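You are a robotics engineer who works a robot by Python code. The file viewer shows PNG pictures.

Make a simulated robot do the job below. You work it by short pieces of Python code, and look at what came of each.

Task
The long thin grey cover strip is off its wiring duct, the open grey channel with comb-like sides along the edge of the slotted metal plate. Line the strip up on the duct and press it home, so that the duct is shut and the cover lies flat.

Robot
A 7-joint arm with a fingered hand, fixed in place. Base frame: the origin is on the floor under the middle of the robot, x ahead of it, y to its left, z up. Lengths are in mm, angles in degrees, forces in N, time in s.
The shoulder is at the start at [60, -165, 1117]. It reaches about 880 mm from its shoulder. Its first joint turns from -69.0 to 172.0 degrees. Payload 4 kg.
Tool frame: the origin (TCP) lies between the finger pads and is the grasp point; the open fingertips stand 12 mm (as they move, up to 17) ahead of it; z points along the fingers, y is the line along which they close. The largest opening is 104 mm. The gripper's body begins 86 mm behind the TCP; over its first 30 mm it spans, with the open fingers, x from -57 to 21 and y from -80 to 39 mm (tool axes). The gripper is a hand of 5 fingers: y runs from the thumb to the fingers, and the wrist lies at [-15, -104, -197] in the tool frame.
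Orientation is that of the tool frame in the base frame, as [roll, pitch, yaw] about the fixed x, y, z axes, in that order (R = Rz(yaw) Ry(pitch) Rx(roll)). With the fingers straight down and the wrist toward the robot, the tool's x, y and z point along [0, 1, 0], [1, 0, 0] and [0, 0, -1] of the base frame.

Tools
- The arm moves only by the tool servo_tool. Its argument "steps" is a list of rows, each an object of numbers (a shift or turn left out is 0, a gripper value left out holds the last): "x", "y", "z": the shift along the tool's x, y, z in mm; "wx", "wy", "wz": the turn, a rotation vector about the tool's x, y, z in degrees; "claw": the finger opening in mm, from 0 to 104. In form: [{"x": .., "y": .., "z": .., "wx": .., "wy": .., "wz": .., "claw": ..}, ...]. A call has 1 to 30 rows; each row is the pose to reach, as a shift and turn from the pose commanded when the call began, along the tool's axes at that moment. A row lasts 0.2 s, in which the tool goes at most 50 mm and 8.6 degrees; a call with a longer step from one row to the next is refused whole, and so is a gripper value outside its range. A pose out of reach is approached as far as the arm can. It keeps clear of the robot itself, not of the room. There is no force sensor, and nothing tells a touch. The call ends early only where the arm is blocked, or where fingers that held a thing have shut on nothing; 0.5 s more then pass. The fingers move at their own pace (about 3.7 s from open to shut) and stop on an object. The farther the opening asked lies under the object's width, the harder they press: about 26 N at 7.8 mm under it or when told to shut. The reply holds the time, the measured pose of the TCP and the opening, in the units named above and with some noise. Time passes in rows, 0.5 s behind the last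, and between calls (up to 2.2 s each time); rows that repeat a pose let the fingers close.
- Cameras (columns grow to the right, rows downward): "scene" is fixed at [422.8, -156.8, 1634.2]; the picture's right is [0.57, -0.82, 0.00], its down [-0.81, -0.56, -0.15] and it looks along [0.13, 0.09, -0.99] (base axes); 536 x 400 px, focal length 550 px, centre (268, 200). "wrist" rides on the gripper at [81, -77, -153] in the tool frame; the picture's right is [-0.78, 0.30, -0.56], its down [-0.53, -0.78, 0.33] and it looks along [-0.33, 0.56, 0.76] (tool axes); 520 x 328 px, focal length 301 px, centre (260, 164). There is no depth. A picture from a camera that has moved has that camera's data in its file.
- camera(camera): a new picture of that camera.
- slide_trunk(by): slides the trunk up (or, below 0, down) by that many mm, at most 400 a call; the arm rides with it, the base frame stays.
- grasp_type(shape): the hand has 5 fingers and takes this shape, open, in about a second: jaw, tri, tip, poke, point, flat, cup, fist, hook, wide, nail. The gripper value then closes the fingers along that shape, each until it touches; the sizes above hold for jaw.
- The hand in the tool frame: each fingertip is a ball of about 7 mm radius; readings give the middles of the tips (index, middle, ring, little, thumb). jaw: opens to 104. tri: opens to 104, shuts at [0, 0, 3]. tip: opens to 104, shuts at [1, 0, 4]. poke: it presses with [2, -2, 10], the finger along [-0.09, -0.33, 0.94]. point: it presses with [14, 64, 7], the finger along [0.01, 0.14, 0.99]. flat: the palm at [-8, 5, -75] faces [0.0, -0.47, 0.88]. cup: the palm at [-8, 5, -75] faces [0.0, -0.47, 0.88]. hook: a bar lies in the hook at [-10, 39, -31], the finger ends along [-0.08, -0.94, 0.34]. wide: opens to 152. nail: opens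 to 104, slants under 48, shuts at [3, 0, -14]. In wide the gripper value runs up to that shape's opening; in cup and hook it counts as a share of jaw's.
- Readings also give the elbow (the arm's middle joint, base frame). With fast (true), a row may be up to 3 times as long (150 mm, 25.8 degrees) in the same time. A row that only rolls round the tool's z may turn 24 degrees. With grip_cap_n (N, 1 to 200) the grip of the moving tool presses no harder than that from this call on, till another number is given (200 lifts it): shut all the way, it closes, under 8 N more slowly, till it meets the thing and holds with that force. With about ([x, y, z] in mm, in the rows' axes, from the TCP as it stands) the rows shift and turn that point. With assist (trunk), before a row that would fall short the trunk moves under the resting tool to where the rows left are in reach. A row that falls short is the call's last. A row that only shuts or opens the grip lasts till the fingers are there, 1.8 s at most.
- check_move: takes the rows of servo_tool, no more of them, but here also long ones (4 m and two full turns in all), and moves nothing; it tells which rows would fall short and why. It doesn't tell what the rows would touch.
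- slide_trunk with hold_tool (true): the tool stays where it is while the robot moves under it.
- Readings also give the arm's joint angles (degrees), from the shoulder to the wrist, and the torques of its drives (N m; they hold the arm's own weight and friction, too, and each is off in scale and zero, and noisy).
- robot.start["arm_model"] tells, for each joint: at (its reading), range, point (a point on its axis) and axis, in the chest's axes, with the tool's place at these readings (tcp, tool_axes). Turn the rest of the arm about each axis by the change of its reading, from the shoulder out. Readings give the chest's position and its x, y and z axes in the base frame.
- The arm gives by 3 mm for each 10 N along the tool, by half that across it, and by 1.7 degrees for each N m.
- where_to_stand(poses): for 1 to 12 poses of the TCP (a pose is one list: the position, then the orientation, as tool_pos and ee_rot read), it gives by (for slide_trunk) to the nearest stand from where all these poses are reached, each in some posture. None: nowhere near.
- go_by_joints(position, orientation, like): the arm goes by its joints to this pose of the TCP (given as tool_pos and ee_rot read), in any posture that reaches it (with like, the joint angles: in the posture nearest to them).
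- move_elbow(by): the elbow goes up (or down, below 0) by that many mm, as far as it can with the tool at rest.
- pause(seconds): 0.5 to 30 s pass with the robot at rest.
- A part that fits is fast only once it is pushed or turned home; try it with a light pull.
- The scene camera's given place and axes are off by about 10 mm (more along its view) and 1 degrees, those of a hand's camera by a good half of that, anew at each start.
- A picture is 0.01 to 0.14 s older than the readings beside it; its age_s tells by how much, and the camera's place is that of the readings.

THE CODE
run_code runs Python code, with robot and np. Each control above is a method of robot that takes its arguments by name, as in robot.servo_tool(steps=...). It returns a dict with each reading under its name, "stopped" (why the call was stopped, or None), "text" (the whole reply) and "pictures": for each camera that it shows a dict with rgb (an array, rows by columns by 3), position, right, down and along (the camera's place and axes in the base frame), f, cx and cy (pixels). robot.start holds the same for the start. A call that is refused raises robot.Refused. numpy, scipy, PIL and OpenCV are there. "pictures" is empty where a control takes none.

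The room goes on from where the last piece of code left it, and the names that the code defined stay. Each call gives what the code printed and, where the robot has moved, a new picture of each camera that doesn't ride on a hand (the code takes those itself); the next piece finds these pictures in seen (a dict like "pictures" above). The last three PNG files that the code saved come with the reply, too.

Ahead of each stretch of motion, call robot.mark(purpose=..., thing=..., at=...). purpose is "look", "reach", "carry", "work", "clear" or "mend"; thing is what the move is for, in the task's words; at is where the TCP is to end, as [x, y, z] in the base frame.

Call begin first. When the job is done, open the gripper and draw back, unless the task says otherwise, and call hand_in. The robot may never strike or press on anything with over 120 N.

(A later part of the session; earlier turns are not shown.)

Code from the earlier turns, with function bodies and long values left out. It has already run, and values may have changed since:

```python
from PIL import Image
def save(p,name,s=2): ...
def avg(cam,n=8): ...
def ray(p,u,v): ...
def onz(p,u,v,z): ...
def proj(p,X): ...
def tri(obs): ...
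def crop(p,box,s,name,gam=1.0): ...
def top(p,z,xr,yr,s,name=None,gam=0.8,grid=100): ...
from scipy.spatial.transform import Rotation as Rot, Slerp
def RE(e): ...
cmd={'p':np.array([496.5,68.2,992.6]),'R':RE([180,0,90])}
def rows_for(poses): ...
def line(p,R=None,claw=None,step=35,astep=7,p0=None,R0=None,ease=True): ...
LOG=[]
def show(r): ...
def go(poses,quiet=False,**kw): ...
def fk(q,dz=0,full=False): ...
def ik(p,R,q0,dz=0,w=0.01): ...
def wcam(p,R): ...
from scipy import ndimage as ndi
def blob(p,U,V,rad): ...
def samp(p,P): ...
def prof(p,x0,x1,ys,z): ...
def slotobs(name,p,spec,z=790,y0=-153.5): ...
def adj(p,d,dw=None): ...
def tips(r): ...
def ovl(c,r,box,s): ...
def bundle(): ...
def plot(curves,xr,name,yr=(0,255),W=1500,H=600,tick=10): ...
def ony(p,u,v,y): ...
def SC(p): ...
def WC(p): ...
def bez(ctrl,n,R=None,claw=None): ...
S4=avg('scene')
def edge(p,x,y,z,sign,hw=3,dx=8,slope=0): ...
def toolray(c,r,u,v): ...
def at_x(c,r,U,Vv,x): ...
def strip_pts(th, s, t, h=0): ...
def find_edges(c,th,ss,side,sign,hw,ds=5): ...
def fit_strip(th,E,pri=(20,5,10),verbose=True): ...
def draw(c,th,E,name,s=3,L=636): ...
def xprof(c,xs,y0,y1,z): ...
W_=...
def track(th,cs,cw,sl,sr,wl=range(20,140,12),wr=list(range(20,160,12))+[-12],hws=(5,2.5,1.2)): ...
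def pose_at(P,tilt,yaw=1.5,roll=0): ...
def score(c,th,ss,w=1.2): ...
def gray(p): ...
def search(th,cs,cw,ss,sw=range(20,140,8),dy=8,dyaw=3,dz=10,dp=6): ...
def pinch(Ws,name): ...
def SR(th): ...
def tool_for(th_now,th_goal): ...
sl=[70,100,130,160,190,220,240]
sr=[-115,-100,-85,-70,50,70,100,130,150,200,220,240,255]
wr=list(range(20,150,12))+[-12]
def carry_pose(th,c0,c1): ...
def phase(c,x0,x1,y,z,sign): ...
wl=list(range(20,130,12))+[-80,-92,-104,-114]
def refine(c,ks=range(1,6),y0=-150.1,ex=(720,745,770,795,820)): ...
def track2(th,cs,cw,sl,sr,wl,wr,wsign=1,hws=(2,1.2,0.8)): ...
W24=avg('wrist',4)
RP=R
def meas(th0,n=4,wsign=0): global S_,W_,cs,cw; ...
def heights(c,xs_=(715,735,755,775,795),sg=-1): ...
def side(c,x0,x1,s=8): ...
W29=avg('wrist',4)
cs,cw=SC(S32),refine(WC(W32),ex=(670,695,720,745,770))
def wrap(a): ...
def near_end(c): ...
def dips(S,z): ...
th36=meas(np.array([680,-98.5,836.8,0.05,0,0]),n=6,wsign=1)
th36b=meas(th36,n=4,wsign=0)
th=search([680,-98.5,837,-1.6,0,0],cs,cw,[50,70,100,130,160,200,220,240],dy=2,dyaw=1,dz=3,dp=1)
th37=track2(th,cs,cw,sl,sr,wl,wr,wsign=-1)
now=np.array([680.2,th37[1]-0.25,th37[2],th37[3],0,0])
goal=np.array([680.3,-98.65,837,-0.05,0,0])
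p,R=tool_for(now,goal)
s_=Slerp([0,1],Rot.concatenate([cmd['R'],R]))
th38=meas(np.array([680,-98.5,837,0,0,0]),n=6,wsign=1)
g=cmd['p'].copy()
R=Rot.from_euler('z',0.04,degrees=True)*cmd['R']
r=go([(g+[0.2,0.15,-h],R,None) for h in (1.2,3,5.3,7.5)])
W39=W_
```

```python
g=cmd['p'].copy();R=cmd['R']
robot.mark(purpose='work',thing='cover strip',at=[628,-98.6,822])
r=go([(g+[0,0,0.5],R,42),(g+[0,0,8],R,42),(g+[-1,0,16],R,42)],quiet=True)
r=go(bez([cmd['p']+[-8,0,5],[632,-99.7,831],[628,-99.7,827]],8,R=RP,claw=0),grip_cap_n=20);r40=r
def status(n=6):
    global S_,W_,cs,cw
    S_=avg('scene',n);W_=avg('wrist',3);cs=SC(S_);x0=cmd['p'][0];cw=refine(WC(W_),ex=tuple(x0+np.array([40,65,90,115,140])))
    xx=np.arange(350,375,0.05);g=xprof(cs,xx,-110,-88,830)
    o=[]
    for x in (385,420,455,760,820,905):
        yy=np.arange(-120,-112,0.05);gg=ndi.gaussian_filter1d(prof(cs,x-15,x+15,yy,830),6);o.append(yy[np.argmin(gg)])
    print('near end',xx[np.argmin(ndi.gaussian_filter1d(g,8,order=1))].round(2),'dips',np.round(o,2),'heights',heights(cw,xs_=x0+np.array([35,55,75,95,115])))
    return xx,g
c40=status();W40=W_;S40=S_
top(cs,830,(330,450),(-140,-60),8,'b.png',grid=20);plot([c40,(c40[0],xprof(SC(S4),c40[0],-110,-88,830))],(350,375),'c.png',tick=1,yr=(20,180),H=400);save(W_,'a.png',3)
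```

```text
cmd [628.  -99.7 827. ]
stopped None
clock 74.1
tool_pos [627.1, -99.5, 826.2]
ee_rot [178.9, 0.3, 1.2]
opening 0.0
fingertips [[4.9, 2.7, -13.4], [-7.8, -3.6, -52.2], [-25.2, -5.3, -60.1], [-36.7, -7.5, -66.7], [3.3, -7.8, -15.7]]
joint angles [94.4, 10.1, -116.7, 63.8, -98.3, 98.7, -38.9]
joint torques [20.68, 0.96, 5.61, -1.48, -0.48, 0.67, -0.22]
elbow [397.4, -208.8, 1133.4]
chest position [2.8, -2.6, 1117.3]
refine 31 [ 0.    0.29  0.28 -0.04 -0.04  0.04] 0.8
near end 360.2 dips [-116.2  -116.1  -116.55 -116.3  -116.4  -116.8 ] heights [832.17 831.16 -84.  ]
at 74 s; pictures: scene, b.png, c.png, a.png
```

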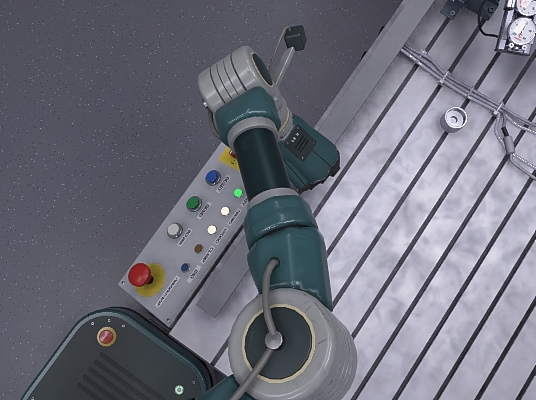

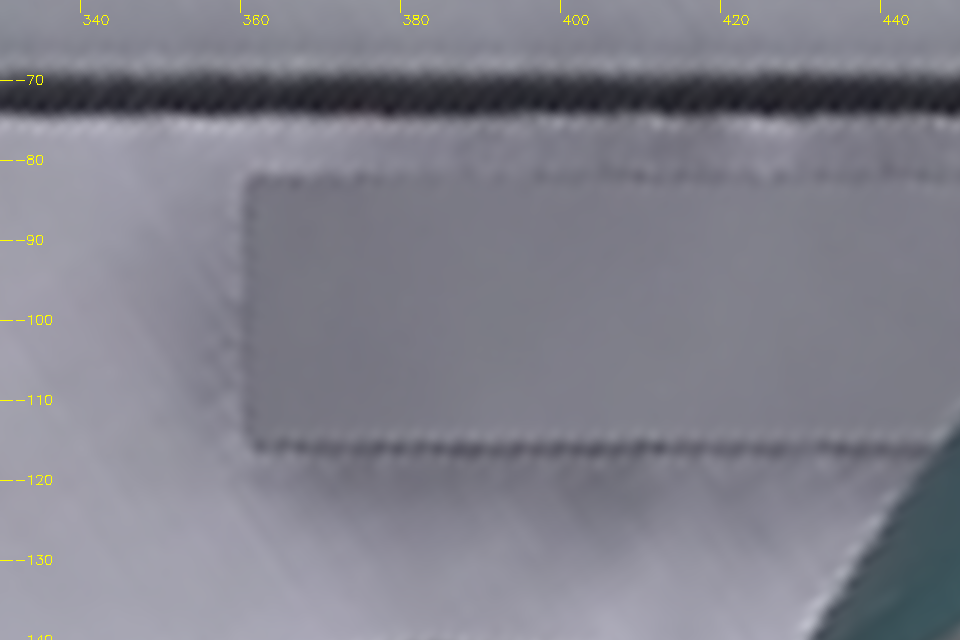

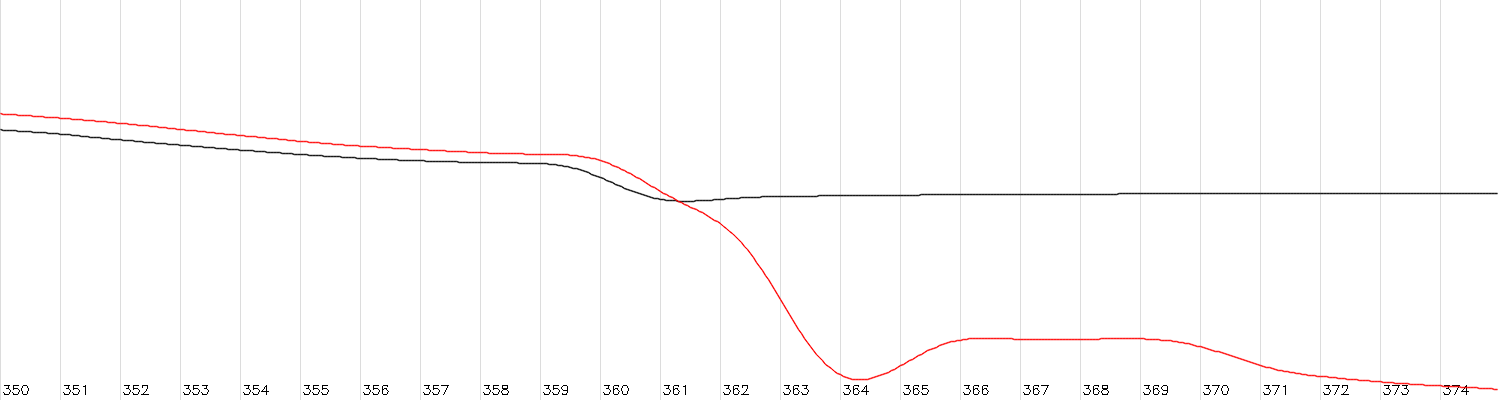

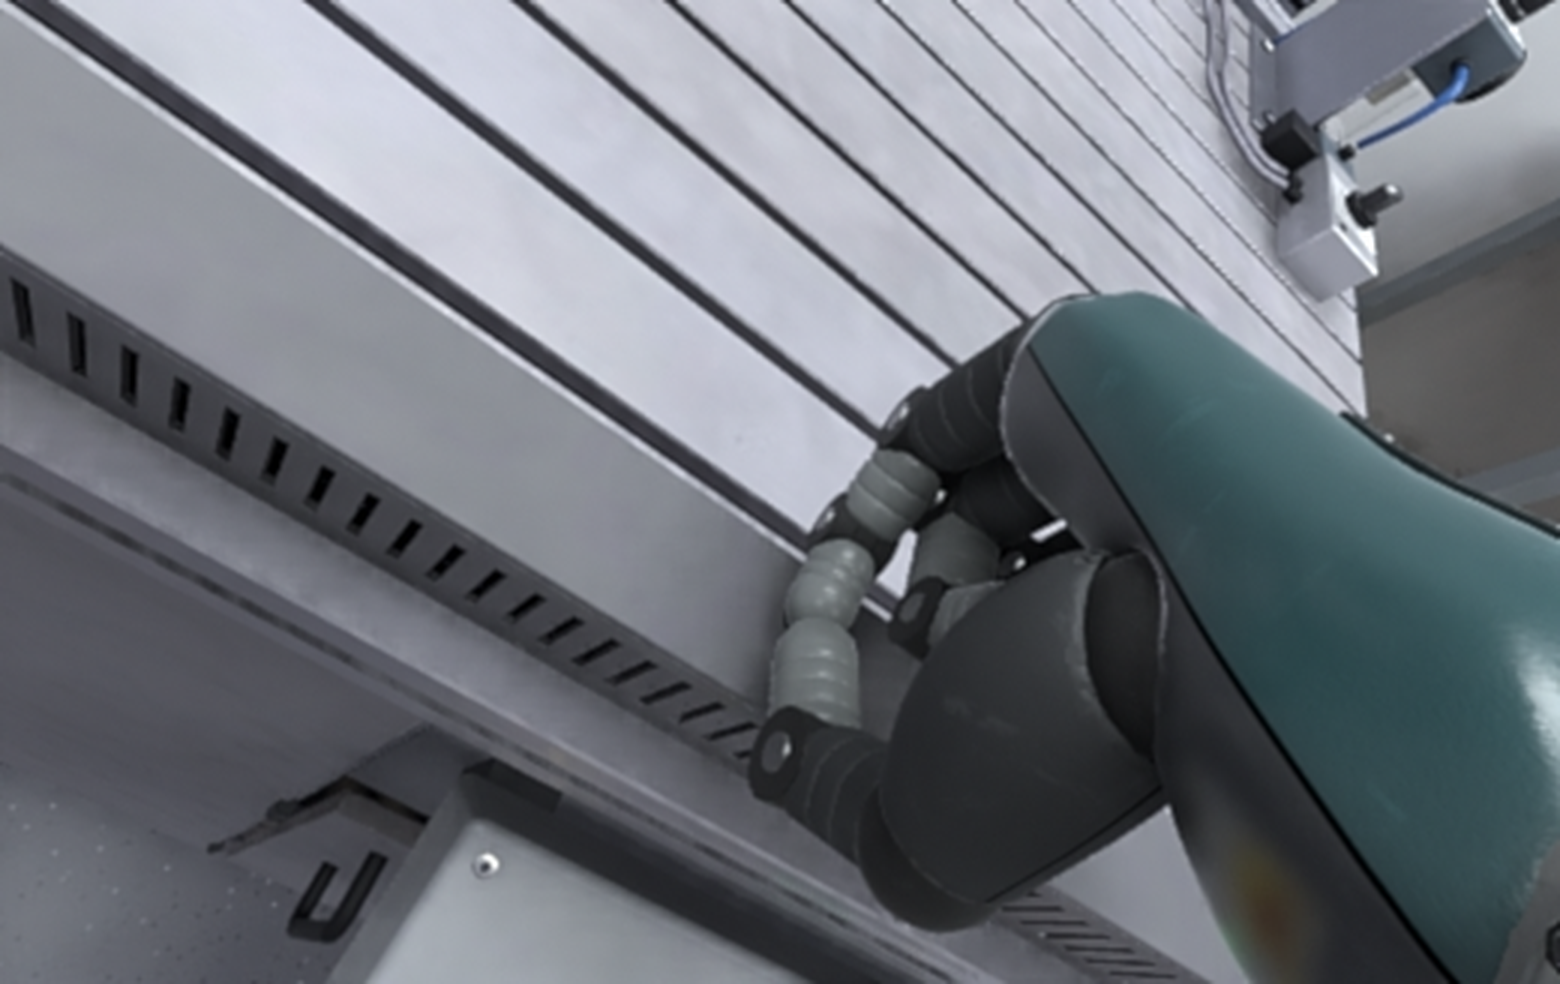

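```python
x,y=628.5,-100.3
r=go([([x,y,z],RP,None) for z in (824,820,815,810,805,801.5,800)]);r41=r
status();W41=W_;S41=S_
r=go([([x,y,z],RP,None) for z in (807,816,823,827)]);r42=r
status();W42=W_;S42=S_
Image.fromarray(np.hstack([side(refine(WC(Wk),ex=(670,695,720,745,770)),700,745) for Wk in (W40,W41,W42)]+[side(refine(WC(W29)),750,795)])).save('b.png')
```

```text
cmd [ 628.5 -100.3  800. ]
stopped None
clock 75.8
tool_pos [627.3, -100.1, 820.4]
ee_rot [178.7, -1.1, 0.9]
opening 2.6
fingertips [[4.6, 4.3, -17.1], [-7.9, -2.6, -59.1], [-24.6, -4.0, -64.7], [-36.3, -4.7, -69.7], [3.0, -6.8, -16.7]]
joint angles [93.1, 9.4, -117.0, 62.2, -99.5, 97.5, -38.4]
joint torques [0.86, 1.77, -0.58, 1.38, 1.67, -3.11, -0.47]
elbow [398.5, -203.5, 1125.1]
chest position [-4.2, 0.2, 1117.5]
refine 31 [-0.   -0.29 -0.24 -0.   -0.05  0.  ] 0.63
near end 359.95 dips [-116.05 -115.85 -112.05 -116.05 -116.15 -116.6 ] heights [830.42 829.72 -84.  ]
cmd [ 628.5 -100.3  827. ]
stopped None
clock 77.1
tool_pos [628.2, -99.1, 827.7]
ee_rot [179.2, 0.2, 1.2]
opening 0.1
fingertips [[4.1, 2.8, -14.9], [-7.9, -2.6, -59.1], [-25.2, -4.7, -66.0], [-36.7, -4.6, -70.6], [1.7, -7.3, -16.0]]
joint angles [94.7, 9.9, -117.6, 63.6, -97.5, 97.8, -38.7]
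joint torques [20.6, 1.6, 5.34, -1.46, -0.47, 0.62, -0.21]
elbow [396.9, -203.5, 1138.8]
chest position [5.1, -1.2, 1118.8]
refine 32 [-0.   -0.48 -0.28  0.02 -0.05 -0.01] 0.62
near end 360.0 dips [-116.   -115.8  -116.3  -116.   -116.15 -116.6 ] heights [830.45 829.7  -84.  ]
refine 31 [ 0.    0.29  0.29 -0.04 -0.04  0.04] 0.82
refine 31 [-0.   -0.29 -0.24 -0.   -0.05  0.  ] 0.63
refine 32 [-0.   -0.48 -0.28  0.02 -0.05 -0.01] 0.62
refine 30 [ 0.    0.05  0.54 -0.15 -0.11 -0.04] 0.83
at 77 s; pictures: scene, b.png
```

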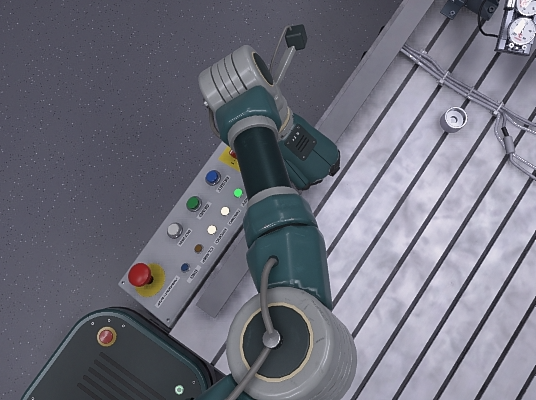

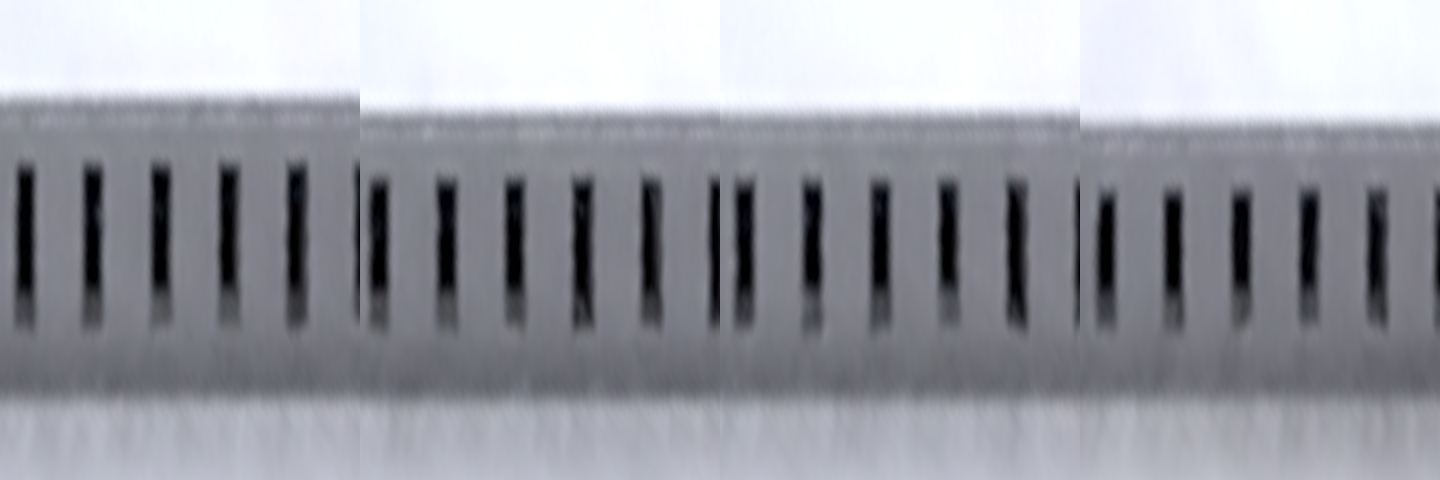

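```python
def slope(c,x0):
    th=np.array([x0,-98.65,830,-0.05,0,0]);E=find_edges(c,th,wl,1,-1,1.5);P=np.array([ony(c,*e[2],-81.7) for e in E]);print('edge z: slope deg, z at 681',np.polyfit(P[:,0]-681,P[:,2],1)*[57.3,1],len(P))
for Wk in (W40,W41,W42): slope(refine(WC(Wk),ex=(670,695,720,745,770)),628)
x,y=686,-100.3
print(robot.check_move(steps=rows_for([([x,y,828],RP,None),([x,y,793],RP,None)]))['text'][:200])
robot.mark(purpose='work',thing='cover strip',at=[686,-99,821])
r=go(bez([cmd['p']+[10,0,4],[x,y,834],[x,y,825]],6)+[([x,y,z],RP,None) for z in (820,814,807,801,796.5,794)]);r43=r
W43=avg('wrist',3);c=refine(WC(W43));print(heights(c));slope(c,686)
```

```text
refine 31 [ 0.    0.29  0.29 -0.04 -0.04  0.04] 0.82
edge z: slope deg, z at 681 [  0.25 832.03] 14
refine 31 [-0.   -0.29 -0.24 -0.   -0.05  0.  ] 0.63
edge z: slope deg, z at 681 [  0.21 830.23] 14
refine 32 [-0.   -0.48 -0.28  0.02 -0.05 -0.01] 0.62
edge z: slope deg, z at 681 [  0.06 830.37] 14
every row is in reach
fingertips at the last pose, as now bent (base frame): [[689.0, -102.0, 808.0], [677.0, -97.0, 852.0], [660.0, -95.0, 859.0], [648.0, -94.0, 864.0], [687.0, -92.0, 809.0]]
cmd [ 686.  -100.3  794. ]
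stopped None
clock 79.9
tool_pos [686.9, -100.7, 821.9]
ee_rot [178.4, -1.5, 0.8]
opening 2.7
fingertips [[5.7, 2.6, -16.9], [-7.6, -2.3, -57.1], [-25.2, -5.0, -65.3], [-37.2, -6.2, -69.9], [1.8, -7.6, -17.9]]
joint angles [88.2, -1.2, -118.5, 34.3, -99.7, 93.9, -53.9]
joint torques [-5.19, 0.8, 0.97, 3.15, 3.02, -3.34, -0.58]
elbow [399.7, -141.4, 1096.7]
chest position [-5.2, -1.4, 1118.3]
refine 32 [ 0.    1.1   0.74 -0.13  0.01  0.02] 0.74
[830.   829.57 -84.  ]
edge z: slope deg, z at 681 [  0.02 830.03] 14
at 80 s; pictures: scene
```

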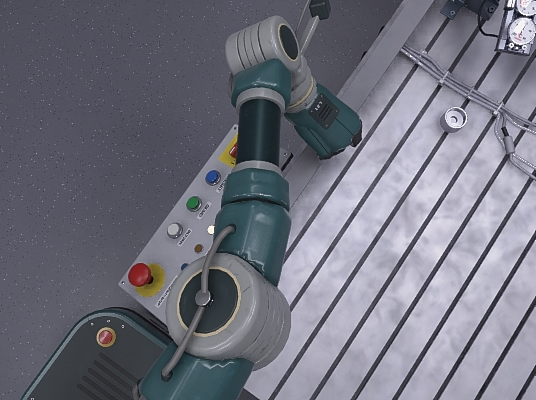

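```python
robot.mark(purpose='work',thing='cover strip',at=[681,-99,815])
r=go([([x,y,z],RP,c) for z,c in ((803,None),(815,None),(824,None))]+[([684,-100,827],RP,None),([684,-100,827],RP,41)],quiet=True)
x,y=682,-99.9
r=go([([x,y,z],RP,c) for z,c in ((821,41),(815,38),(813,38))]);r44=r
W44=avg('wrist',3);S44=avg('scene',6);print(heights(refine(WC(W44))));dips(S44,830)
r=go([([x,y,813],RP,0)],grip_cap_n=6);r45=r
W45=avg('wrist',3);S45=avg('scene',6);c45=refine(WC(W45));print(heights(c45),c45['position']);dips(S45,830)
r=go([([x,y,814],RP,None),([x,y,815],RP,None)]);r46=r
W46=avg('wrist',3);S46=avg('scene',6);c46=refine(WC(W46));print(heights(c46),c46['position']);dips(S46,830)
pinch([W44,W45,W46],'b.png')
```

```text
cmd [682.  -99.9 813. ]
stopped None
clock 82.8
tool_pos [682.7, -98.7, 813.0]
ee_rot [179.1, 0.2, 1.3]
opening 38.3
fingertips [[2.1, 26.2, -13.9], [-8.7, -3.7, -47.2], [-25.5, -6.4, -55.9], [-35.8, -7.9, -62.2], [0.0, -26.9, -14.5]]
joint angles [89.0, 0.6, -118.1, 38.8, -98.9, 94.6, -52.4]
joint torques [21.46, 0.71, 3.51, -2.04, -0.64, 0.43, -0.12]
elbow [400.8, -151.3, 1104.7]
chest position [2.9, -0.7, 1118.7]
refine 29 [ 0.    0.48 -0.39 -0.07 -0.02  0.  ] 0.75
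[830.   828.26 -84.  ]
right dips [-115.55 -115.9  -116.15 -116.65] [  -0.19 -115.77]
cmd [682.  -99.9 813. ]
stopped None
clock 83.9
tool_pos [682.7, -98.9, 812.7]
ee_rot [179.1, 0.1, 1.1]
opening 30.9
fingertips [[1.8, 21.4, -14.4], [-9.0, -4.2, -51.2], [-24.9, -7.2, -58.7], [-35.5, -7.6, -65.8], [2.3, -23.1, -16.1]]
joint angles [89.0, 0.6, -118.1, 38.9, -98.9, 94.6, -52.3]
joint torques [22.17, 0.77, 3.86, -1.43, -0.55, 0.32, -0.15]
elbow [400.8, -151.3, 1104.7]
chest position [2.9, -0.9, 1118.7]
refine 29 [ 0.    0.52 -0.46 -0.08 -0.02 -0.  ] 0.81
[830.   828.39 -84.  ] [763.18 -14.83 963.31]
right dips [-115.55 -115.9  -116.15 -116.65] [  -0.19 -115.77]
cmd [682.  -99.9 815. ]
stopped None
clock 84.4
tool_pos [682.7, -99.1, 813.2]
ee_rot [179.1, 0.1, 1.1]
opening 29.6
fingertips [[1.8, 21.4, -14.4], [-9.4, -3.2, -55.5], [-24.7, -6.4, -62.8], [-38.0, -6.5, -68.9], [1.7, -23.4, -15.1]]
joint angles [89.1, 0.7, -118.1, 39.2, -98.8, 94.7, -52.2]
joint torques [22.34, 0.69, 4.15, -1.48, -0.45, 0.51, -0.11]
elbow [397.9, -152.3, 1105.4]
chest position [3.2, -1.0, 1118.6]
refine 29 [ 0.    1.01 -1.08 -0.04 -0.09 -0.02] 0.8
[830.2  828.65 -84.  ] [762.17 -14.64 964.49]
right dips [-115.55 -115.85 -116.15 -116.65] [  -0.19 -115.76]
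at 84 s; pictures: scene, b.png
```

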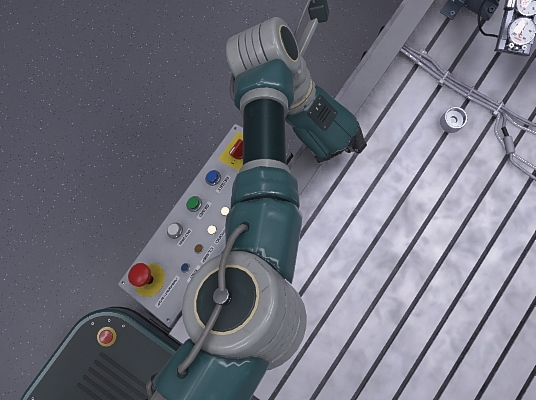

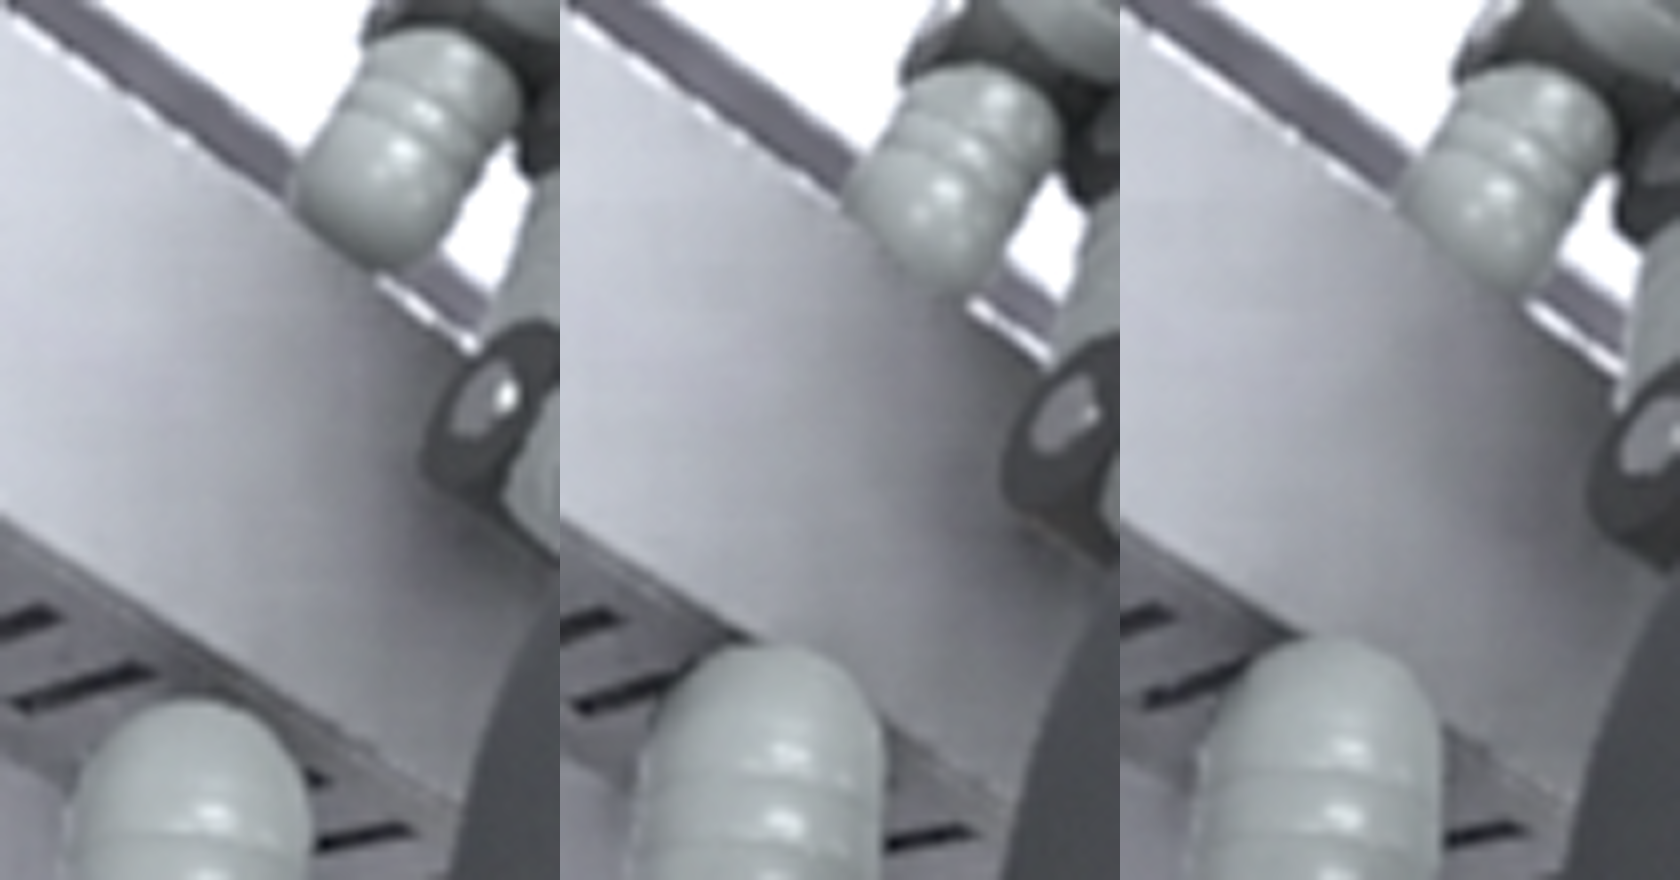

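```python
print(cmd['p'])
w=avg('wrist',3)
print(heights(refine(WC(w))))
r=robot.camera(camera='scene'); print(r['text'])
from PIL import Image
Image.fromarray(np.uint8(r['pictures']['scene']['rgb'])).save('s.png')
Image.fromarray(np.uint8(robot.camera(camera='wrist')['pictures']['wrist']['rgb'])).resize((1040,656)).save('w.png')
```

```text
[682.  -99.9 815. ]
refine 29 [ 0.    1.01 -1.08 -0.04 -0.09 -0.02] 0.8
[830.2  828.65 -84.  ]
taken
at 84 s; pictures: s.png, w.png
```

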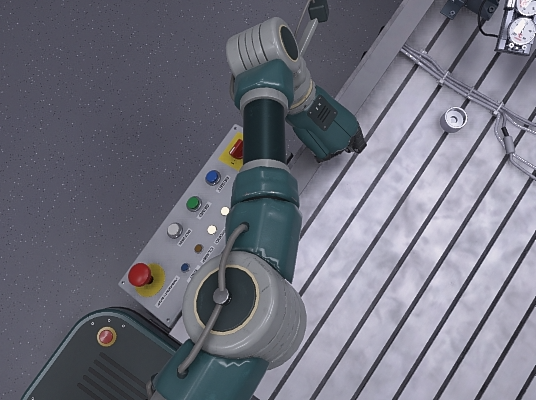

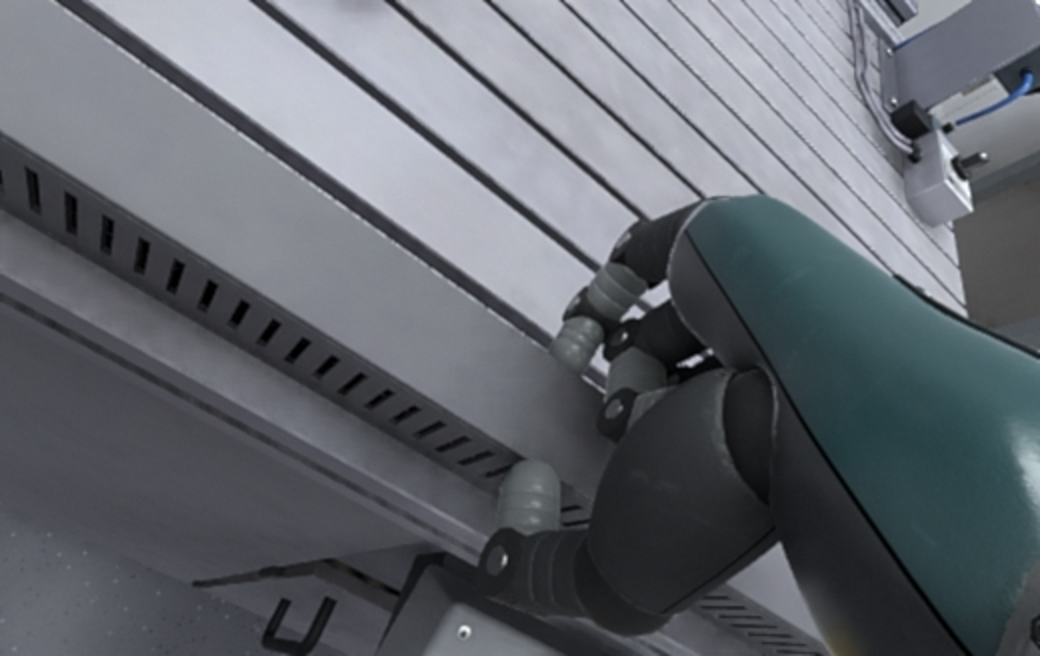

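```python
robot.mark(purpose='work',thing='cover strip',at=[682,-99.9,817])
S0=avg('scene',6); dips(S0,830)
r=go([([682,-99.9,816],RP,None),([682,-99.9,817],RP,None)]) if False else None
print(LOG[-1][2]['text'])
print(LOG[-2][2]['text'])
```

```text
right dips [-115.55 -115.85 -116.15 -116.65] [  -0.19 -115.76]
clock: 84.4
tool_pos: [682.7, -99.1, 813.2]
ee_rot: [179.1, 0.1, 1.1]
opening: 29.6
shape: nail
fingertips: [[1.8, 21.4, -14.4], [-9.4, -3.2, -55.5], [-24.7, -6.4, -62.8], [-38.0, -6.5, -68.9], [1.7, -23.4, -15.1]]
joint angles: [89.1, 0.7, -118.1, 39.2, -98.8, 94.7, -52.2]
joint torques: [22.34, 0.69, 4.15, -1.48, -0.45, 0.51, -0.11]
elbow: [397.9, -152.3, 1105.4]
joints allow a turn about the tool's z of: [10.0, -110.0]
trunk travel left (down, up): [-613.0, 297.0]
chest position: [3.2, -1.0, 1118.6]
chest axes: [[1.0, -0.0001, -0.0039], [0.0001, 1.0, 0.0014], [0.0039, -0.0014, 1.0]]
clock: 83.9
tool_pos: [682.7, -98.9, 812.7]
ee_rot: [179.1, 0.1, 1.1]
opening: 30.9
shape: nail
fingertips: [[1.8, 21.4, -14.4], [-9.0, -4.2, -51.2], [-24.9, -7.2, -58.7], [-35.5, -7.6, -65.8], [2.3, -23.1, -16.1]]
joint angles: [89.0, 0.6, -118.1, 38.9, -98.9, 94.6, -52.3]
joint torques: [22.17, 0.77, 3.86, -1.43, -0.55, 0.32, -0.15]
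elbow: [400.8, -151.3, 1104.7]
joints allow a turn about the tool's z of: [10.0, -110.0]
trunk travel left (down, up): [-613.0, 297.0]
chest position: [2.9, -0.9, 1118.7]
chest axes: [[1.0, -0.0002, -0.0037], [0.0002, 1.0, 0.0013], [0.0037, -0.0013, 1.0]]
at 84 s; pictures: none, as the robot has not moved
```

```python
robot.mark(purpose='work',thing='cover strip',at=[682,-99.9,817])
r=go([([682,-99.9,816],RP,None),([682,-99.9,817],RP,None)])
w=avg('wrist',3)
print(heights(refine(WC(w))))
S1=avg('scene',6); dips(S1,830)
Image.fromarray(np.uint8(w['rgb'])).resize((1040,656)).save('w.png')
```

```text
cmd [682.  -99.9 817. ]
stopped None
clock 85.1
tool_pos [681.7, -99.1, 814.9]
ee_rot [179.2, 0.2, 1.3]
opening 29.3
fingertips [[2.2, 21.7, -12.8], [-9.0, -2.3, -59.3], [-24.4, -5.3, -65.4], [-37.5, -6.7, -69.9], [1.7, -23.4, -15.1]]
joint angles [89.3, 0.9, -118.1, 39.5, -98.8, 94.8, -52.2]
joint torques [24.87, 1.76, 4.27, -2.15, -0.93, 0.71, -0.07]
elbow [399.3, -152.9, 1104.4]
chest position [5.6, -1.7, 1117.8]
refine 29 [ 0.    0.13 -0.49 -0.08  0.01  0.  ] 0.79
[830.   828.92 -84.  ]
right dips [-115.6  -115.85 -116.15 -116.65] [  -0.18 -115.78]
at 85 s; pictures: scene, w.png
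```

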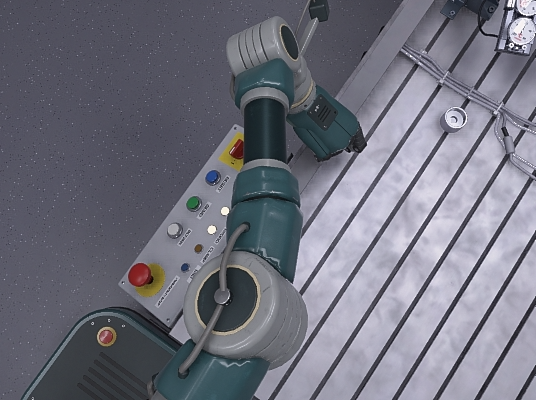

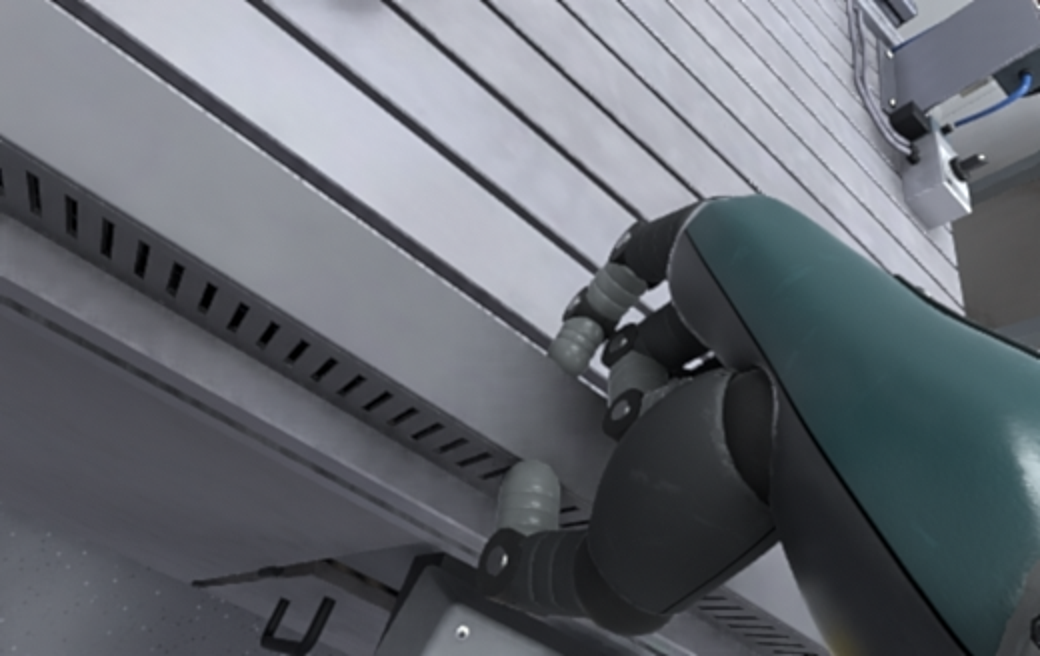

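```python
path=[([682,-99.9,817],RP,46)]
p2=bez([[682,-99.9,817],[682,-100,880],[640,-120,920],[560,-170,930]],9,R=RP,claw=70)
for q in p2: print(np.round(q[0],1),q[2])
print(robot.check_move(steps=rows_for(path+p2))['text'])
```

```text
[ 680.7 -100.6  829.8] 70
[ 675.9 -103.   848.7] 70
[ 665.8 -108.3  870.4] 70
[ 649.8 -117.   891. ] 70
[ 629.5 -128.4  907.2] 70
[ 607.7 -141.   918.2] 70
[ 587.4 -153.2  924.9] 70
[ 570.8 -163.3  928.4] 70
[ 560. -170.  930.] 70
every row is in reach
fingertips at the last pose, as now bent (base frame): [[562.0, -191.0, 944.0], [550.0, -167.0, 989.0], [534.0, -164.0, 995.0], [522.0, -163.0, 1000.0], [561.0, -146.0, 945.0]]
at 85 s; pictures: scene
```

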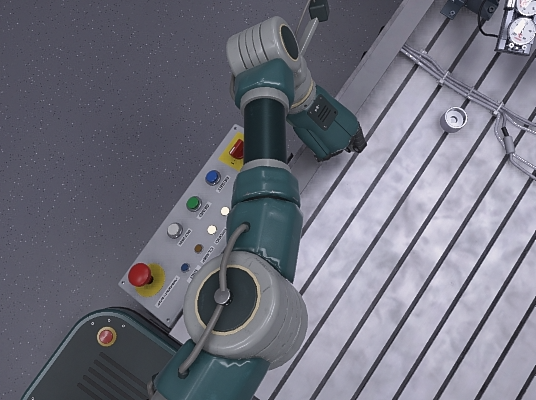

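```python
robot.mark(purpose='clear',thing='cover strip',at=[682,-99.9,816])
r=go([([682,-99.9,816],RP,46)])
w=avg('wrist',4)
cw=refine(WC(w)); print(heights(cw))
try: print(slope(cw,682))
except Exception as e: print(e)
S1=avg('scene',6); dips(S1,830)
Image.fromarray(np.uint8(w['rgb'])).resize((1040,656)).save('w.png')
for tgt in ([600,-300,950],[560,-280,950],[620,-330,950]):
    p2=bez([[682,-100,890],[660,-150,940],tgt],10,R=RP,claw=70)
    print(tgt,robot.check_move(steps=rows_for(p2))['text'][:300])
```

```text
cmd [682.  -99.9 816. ]
stopped None
clock 86.6
tool_pos [682.4, -99.2, 813.6]
ee_rot [179.2, 0.0, 1.1]
opening 45.6
fingertips [[0.4, 29.9, -13.7], [-9.3, -4.5, -47.6], [-24.5, -7.5, -56.6], [-36.1, -8.1, -62.9], [1.4, -31.3, -16.0]]
joint angles [89.3, 0.8, -118.1, 39.2, -98.8, 94.7, -52.4]
joint torques [21.3, 1.0, 3.41, -2.03, -0.59, 0.51, -0.13]
elbow [399.3, -152.9, 1104.4]
chest position [4.3, -2.1, 1118.6]
refine 29 [ 0.    0.8  -0.02  0.   -0.11 -0.02] 0.75
[830.21 829.18 -84.  ]
edge z: slope deg, z at 681 [  0.11 830.04] 14
None
right dips [-115.6  -115.9  -116.1  -116.65] [  -0.18 -115.79]
[600, -300, 950] every row is in reach
fingertips at the last pose, as now bent (base frame): [[601.0, -329.0, 964.0], [590.0, -295.0, 998.0], [574.0, -292.0, 1007.0], [562.0, -291.0, 1013.0], [600.0, -268.0, 964.0]]
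[560, -280, 950] every row is in reach
fingertips at the last pose, as now bent (base frame): [[561.0, -309.0, 964.0], [550.0, -275.0, 998.0], [534.0, -272.0, 1007.0], [522.0, -271.0, 1013.0], [560.0, -248.0, 964.0]]
[620, -330, 950] every row is in reach
fingertips at the last pose, as now bent (base frame): [[621.0, -359.0, 964.0], [610.0, -325.0, 998.0], [594.0, -322.0, 1007.0], [582.0, -321.0, 1013.0], [620.0, -298.0, 964.0]]
at 87 s; pictures: scene, w.png
```

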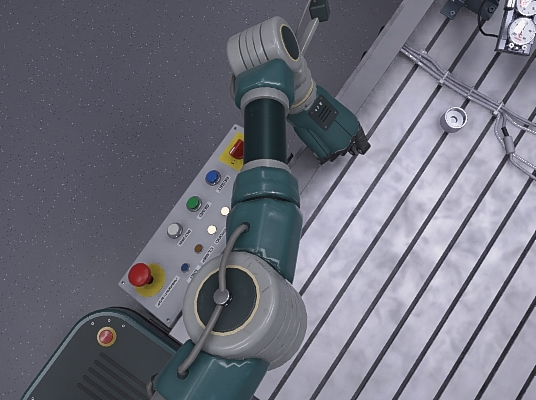

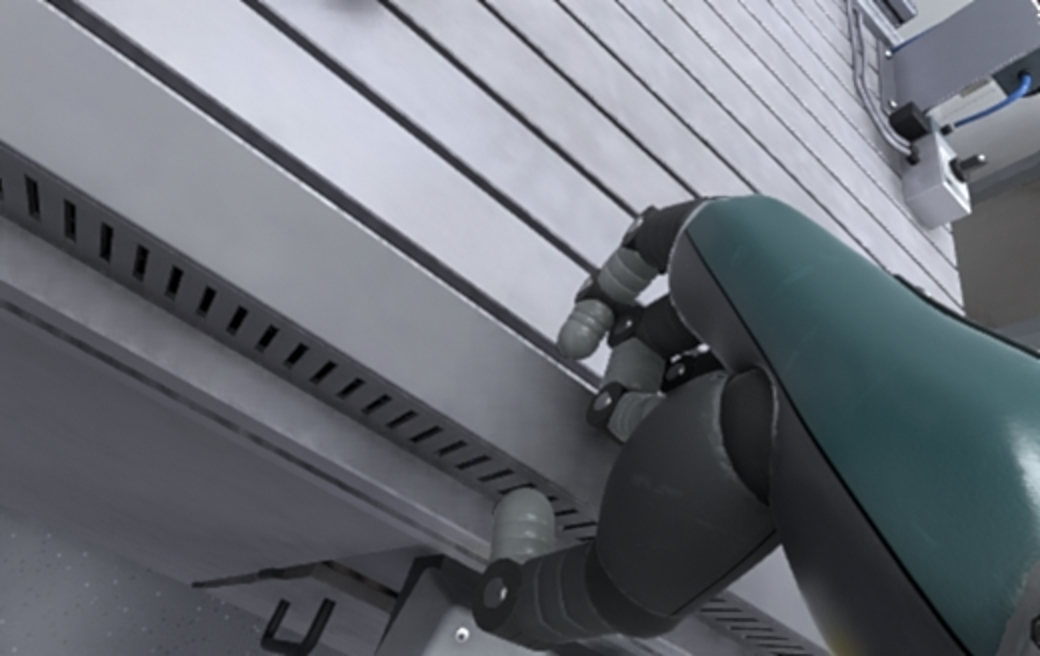

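```python
tgt=[570,-280,950]
robot.mark(purpose='clear',thing='cover strip',at=tgt)
p2=bez([[682,-100,890],[660,-150,940],tgt],10,R=RP,claw=70)
r=go(p2)
S2=avg('scene',8); dips(S2,830)
w=avg('wrist',4)
Image.fromarray(np.uint8(w['rgb'])).resize((1040,656),Image.LANCZOS).save('w.png')
Image.fromarray(np.uint8(S2['rgb'])).resize((1608,1200),Image.LANCZOS).save('s.png')
```

```text
cmd [ 570. -280.  950.]
stopped None
clock 89.1
tool_pos [569.0, -279.5, 949.3]
ee_rot [179.2, 0.1, 1.1]
opening 70.7
fingertips [[-0.3, 42.0, 3.1], [-9.2, -3.9, -47.0], [-24.7, -7.1, -56.2], [-36.2, -8.3, -61.2], [0.2, -43.5, 2.6]]
joint angles [113.9, 40.5, -120.2, 91.4, -99.5, 102.4, -46.9]
joint torques [17.36, -1.12, 6.89, -1.38, -0.53, 0.61, -0.2]
elbow [311.2, -374.7, 1221.4]
chest position [2.9, -3.7, 1118.2]
right dips [-115.8  -116.15 -116.2  -116.6 ] [  -0.14 -115.98]
at 89 s; pictures: scene, w.png, s.png
```

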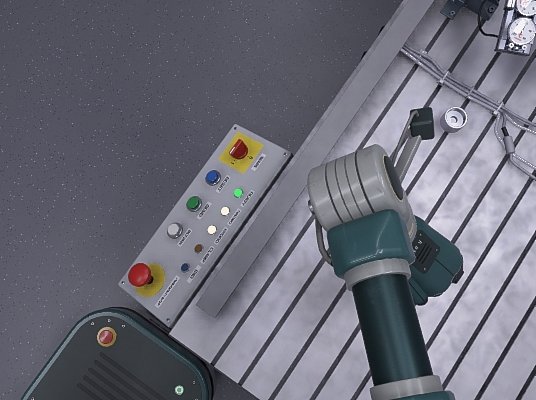

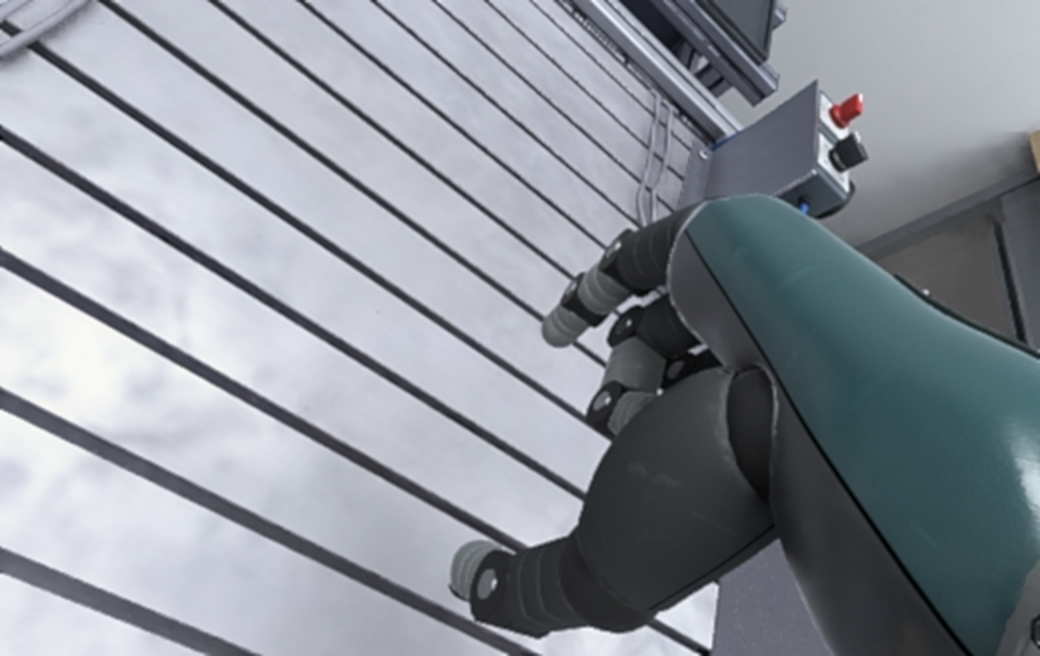

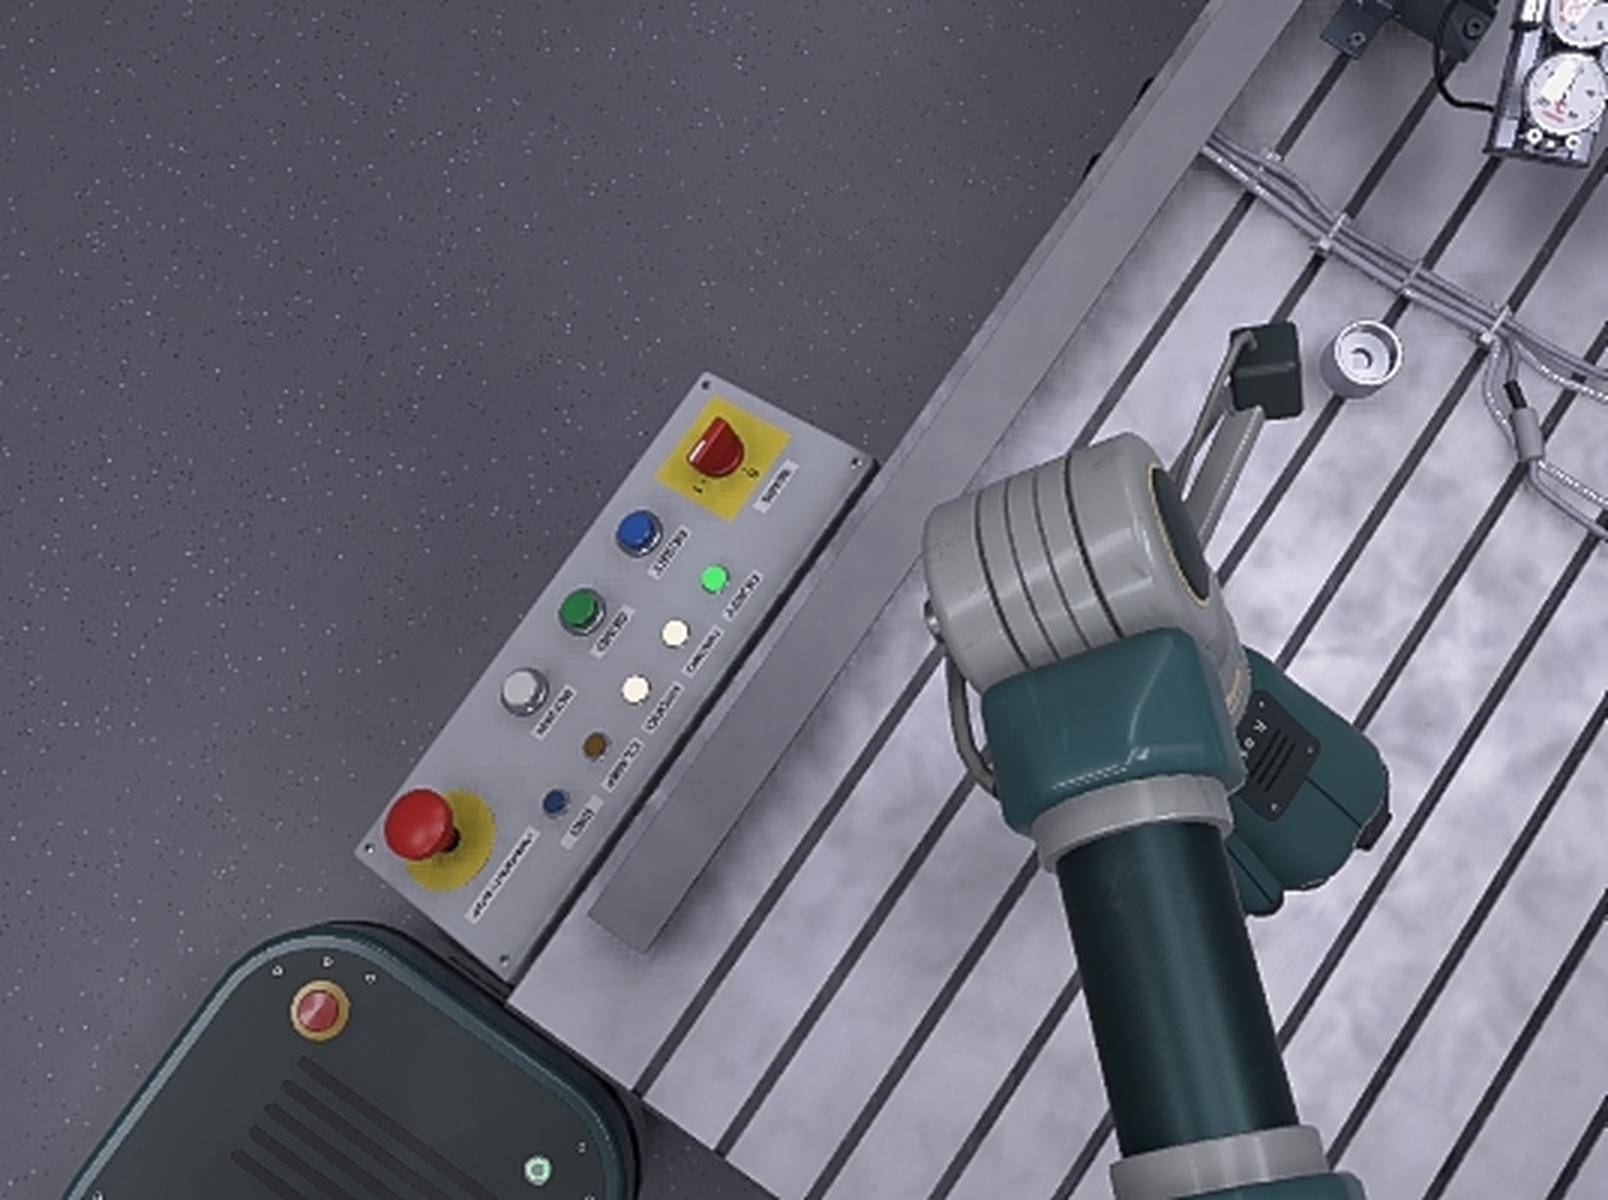

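```python
cs=SC(S2)
xx=np.arange(350,375,0.05);g=xprof(cs,xx,-110,-88,830)
print('near end',xx[np.argmin(ndi.gaussian_filter1d(g,8,order=1))])
o=[]
for x in (385,420,455,520,590,700,760,820,905):
    yy=np.arange(-120,-112,0.05);gg=ndi.gaussian_filter1d(prof(cs,x-15,x+15,yy,830),6);o.append(yy[np.argmin(gg)])
print(np.round(o,2))
A=np.asarray(robot.start['pictures']['scene']['rgb'])
Image.fromarray(np.uint8(np.hstack([A,S2['rgb']]))).resize((2144,800),Image.LANCZOS).save('cmp.png')
```

```text
near end 360.0000000000023
[-116.2  -116.15 -116.15 -115.9  -115.8  -116.1  -116.15 -116.2  -116.6 ]
at 89 s; pictures: none, as the robot has not moved
```

```python
Image.fromarray(np.uint8(np.hstack([A,S2['rgb']]))).resize((1608,600),Image.LANCZOS).save('cmp2.png')
import os;print(os.path.abspath('cmp2.png'))
```

```text
/workdir/runs/start0/cmp2.png
at 89 s; pictures: cmp2.png
```

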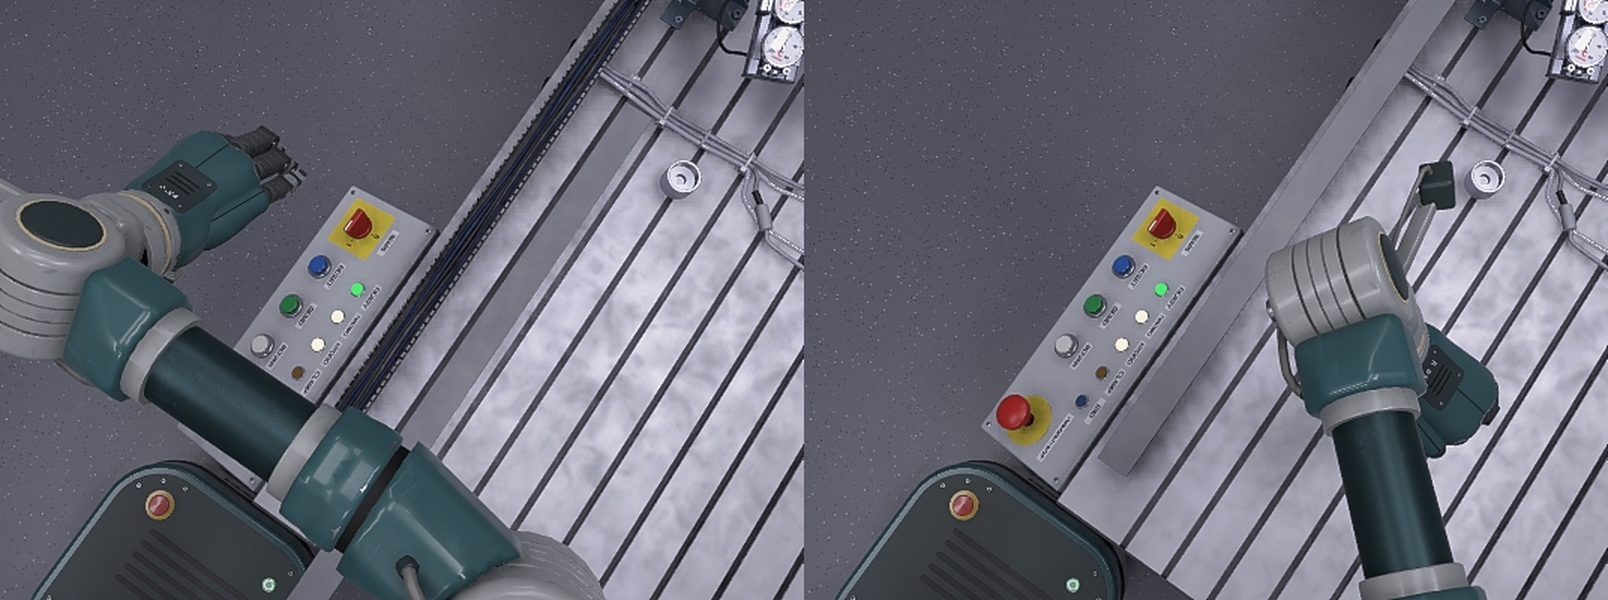

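Request:
hand_in()

```text
Handed in.
```

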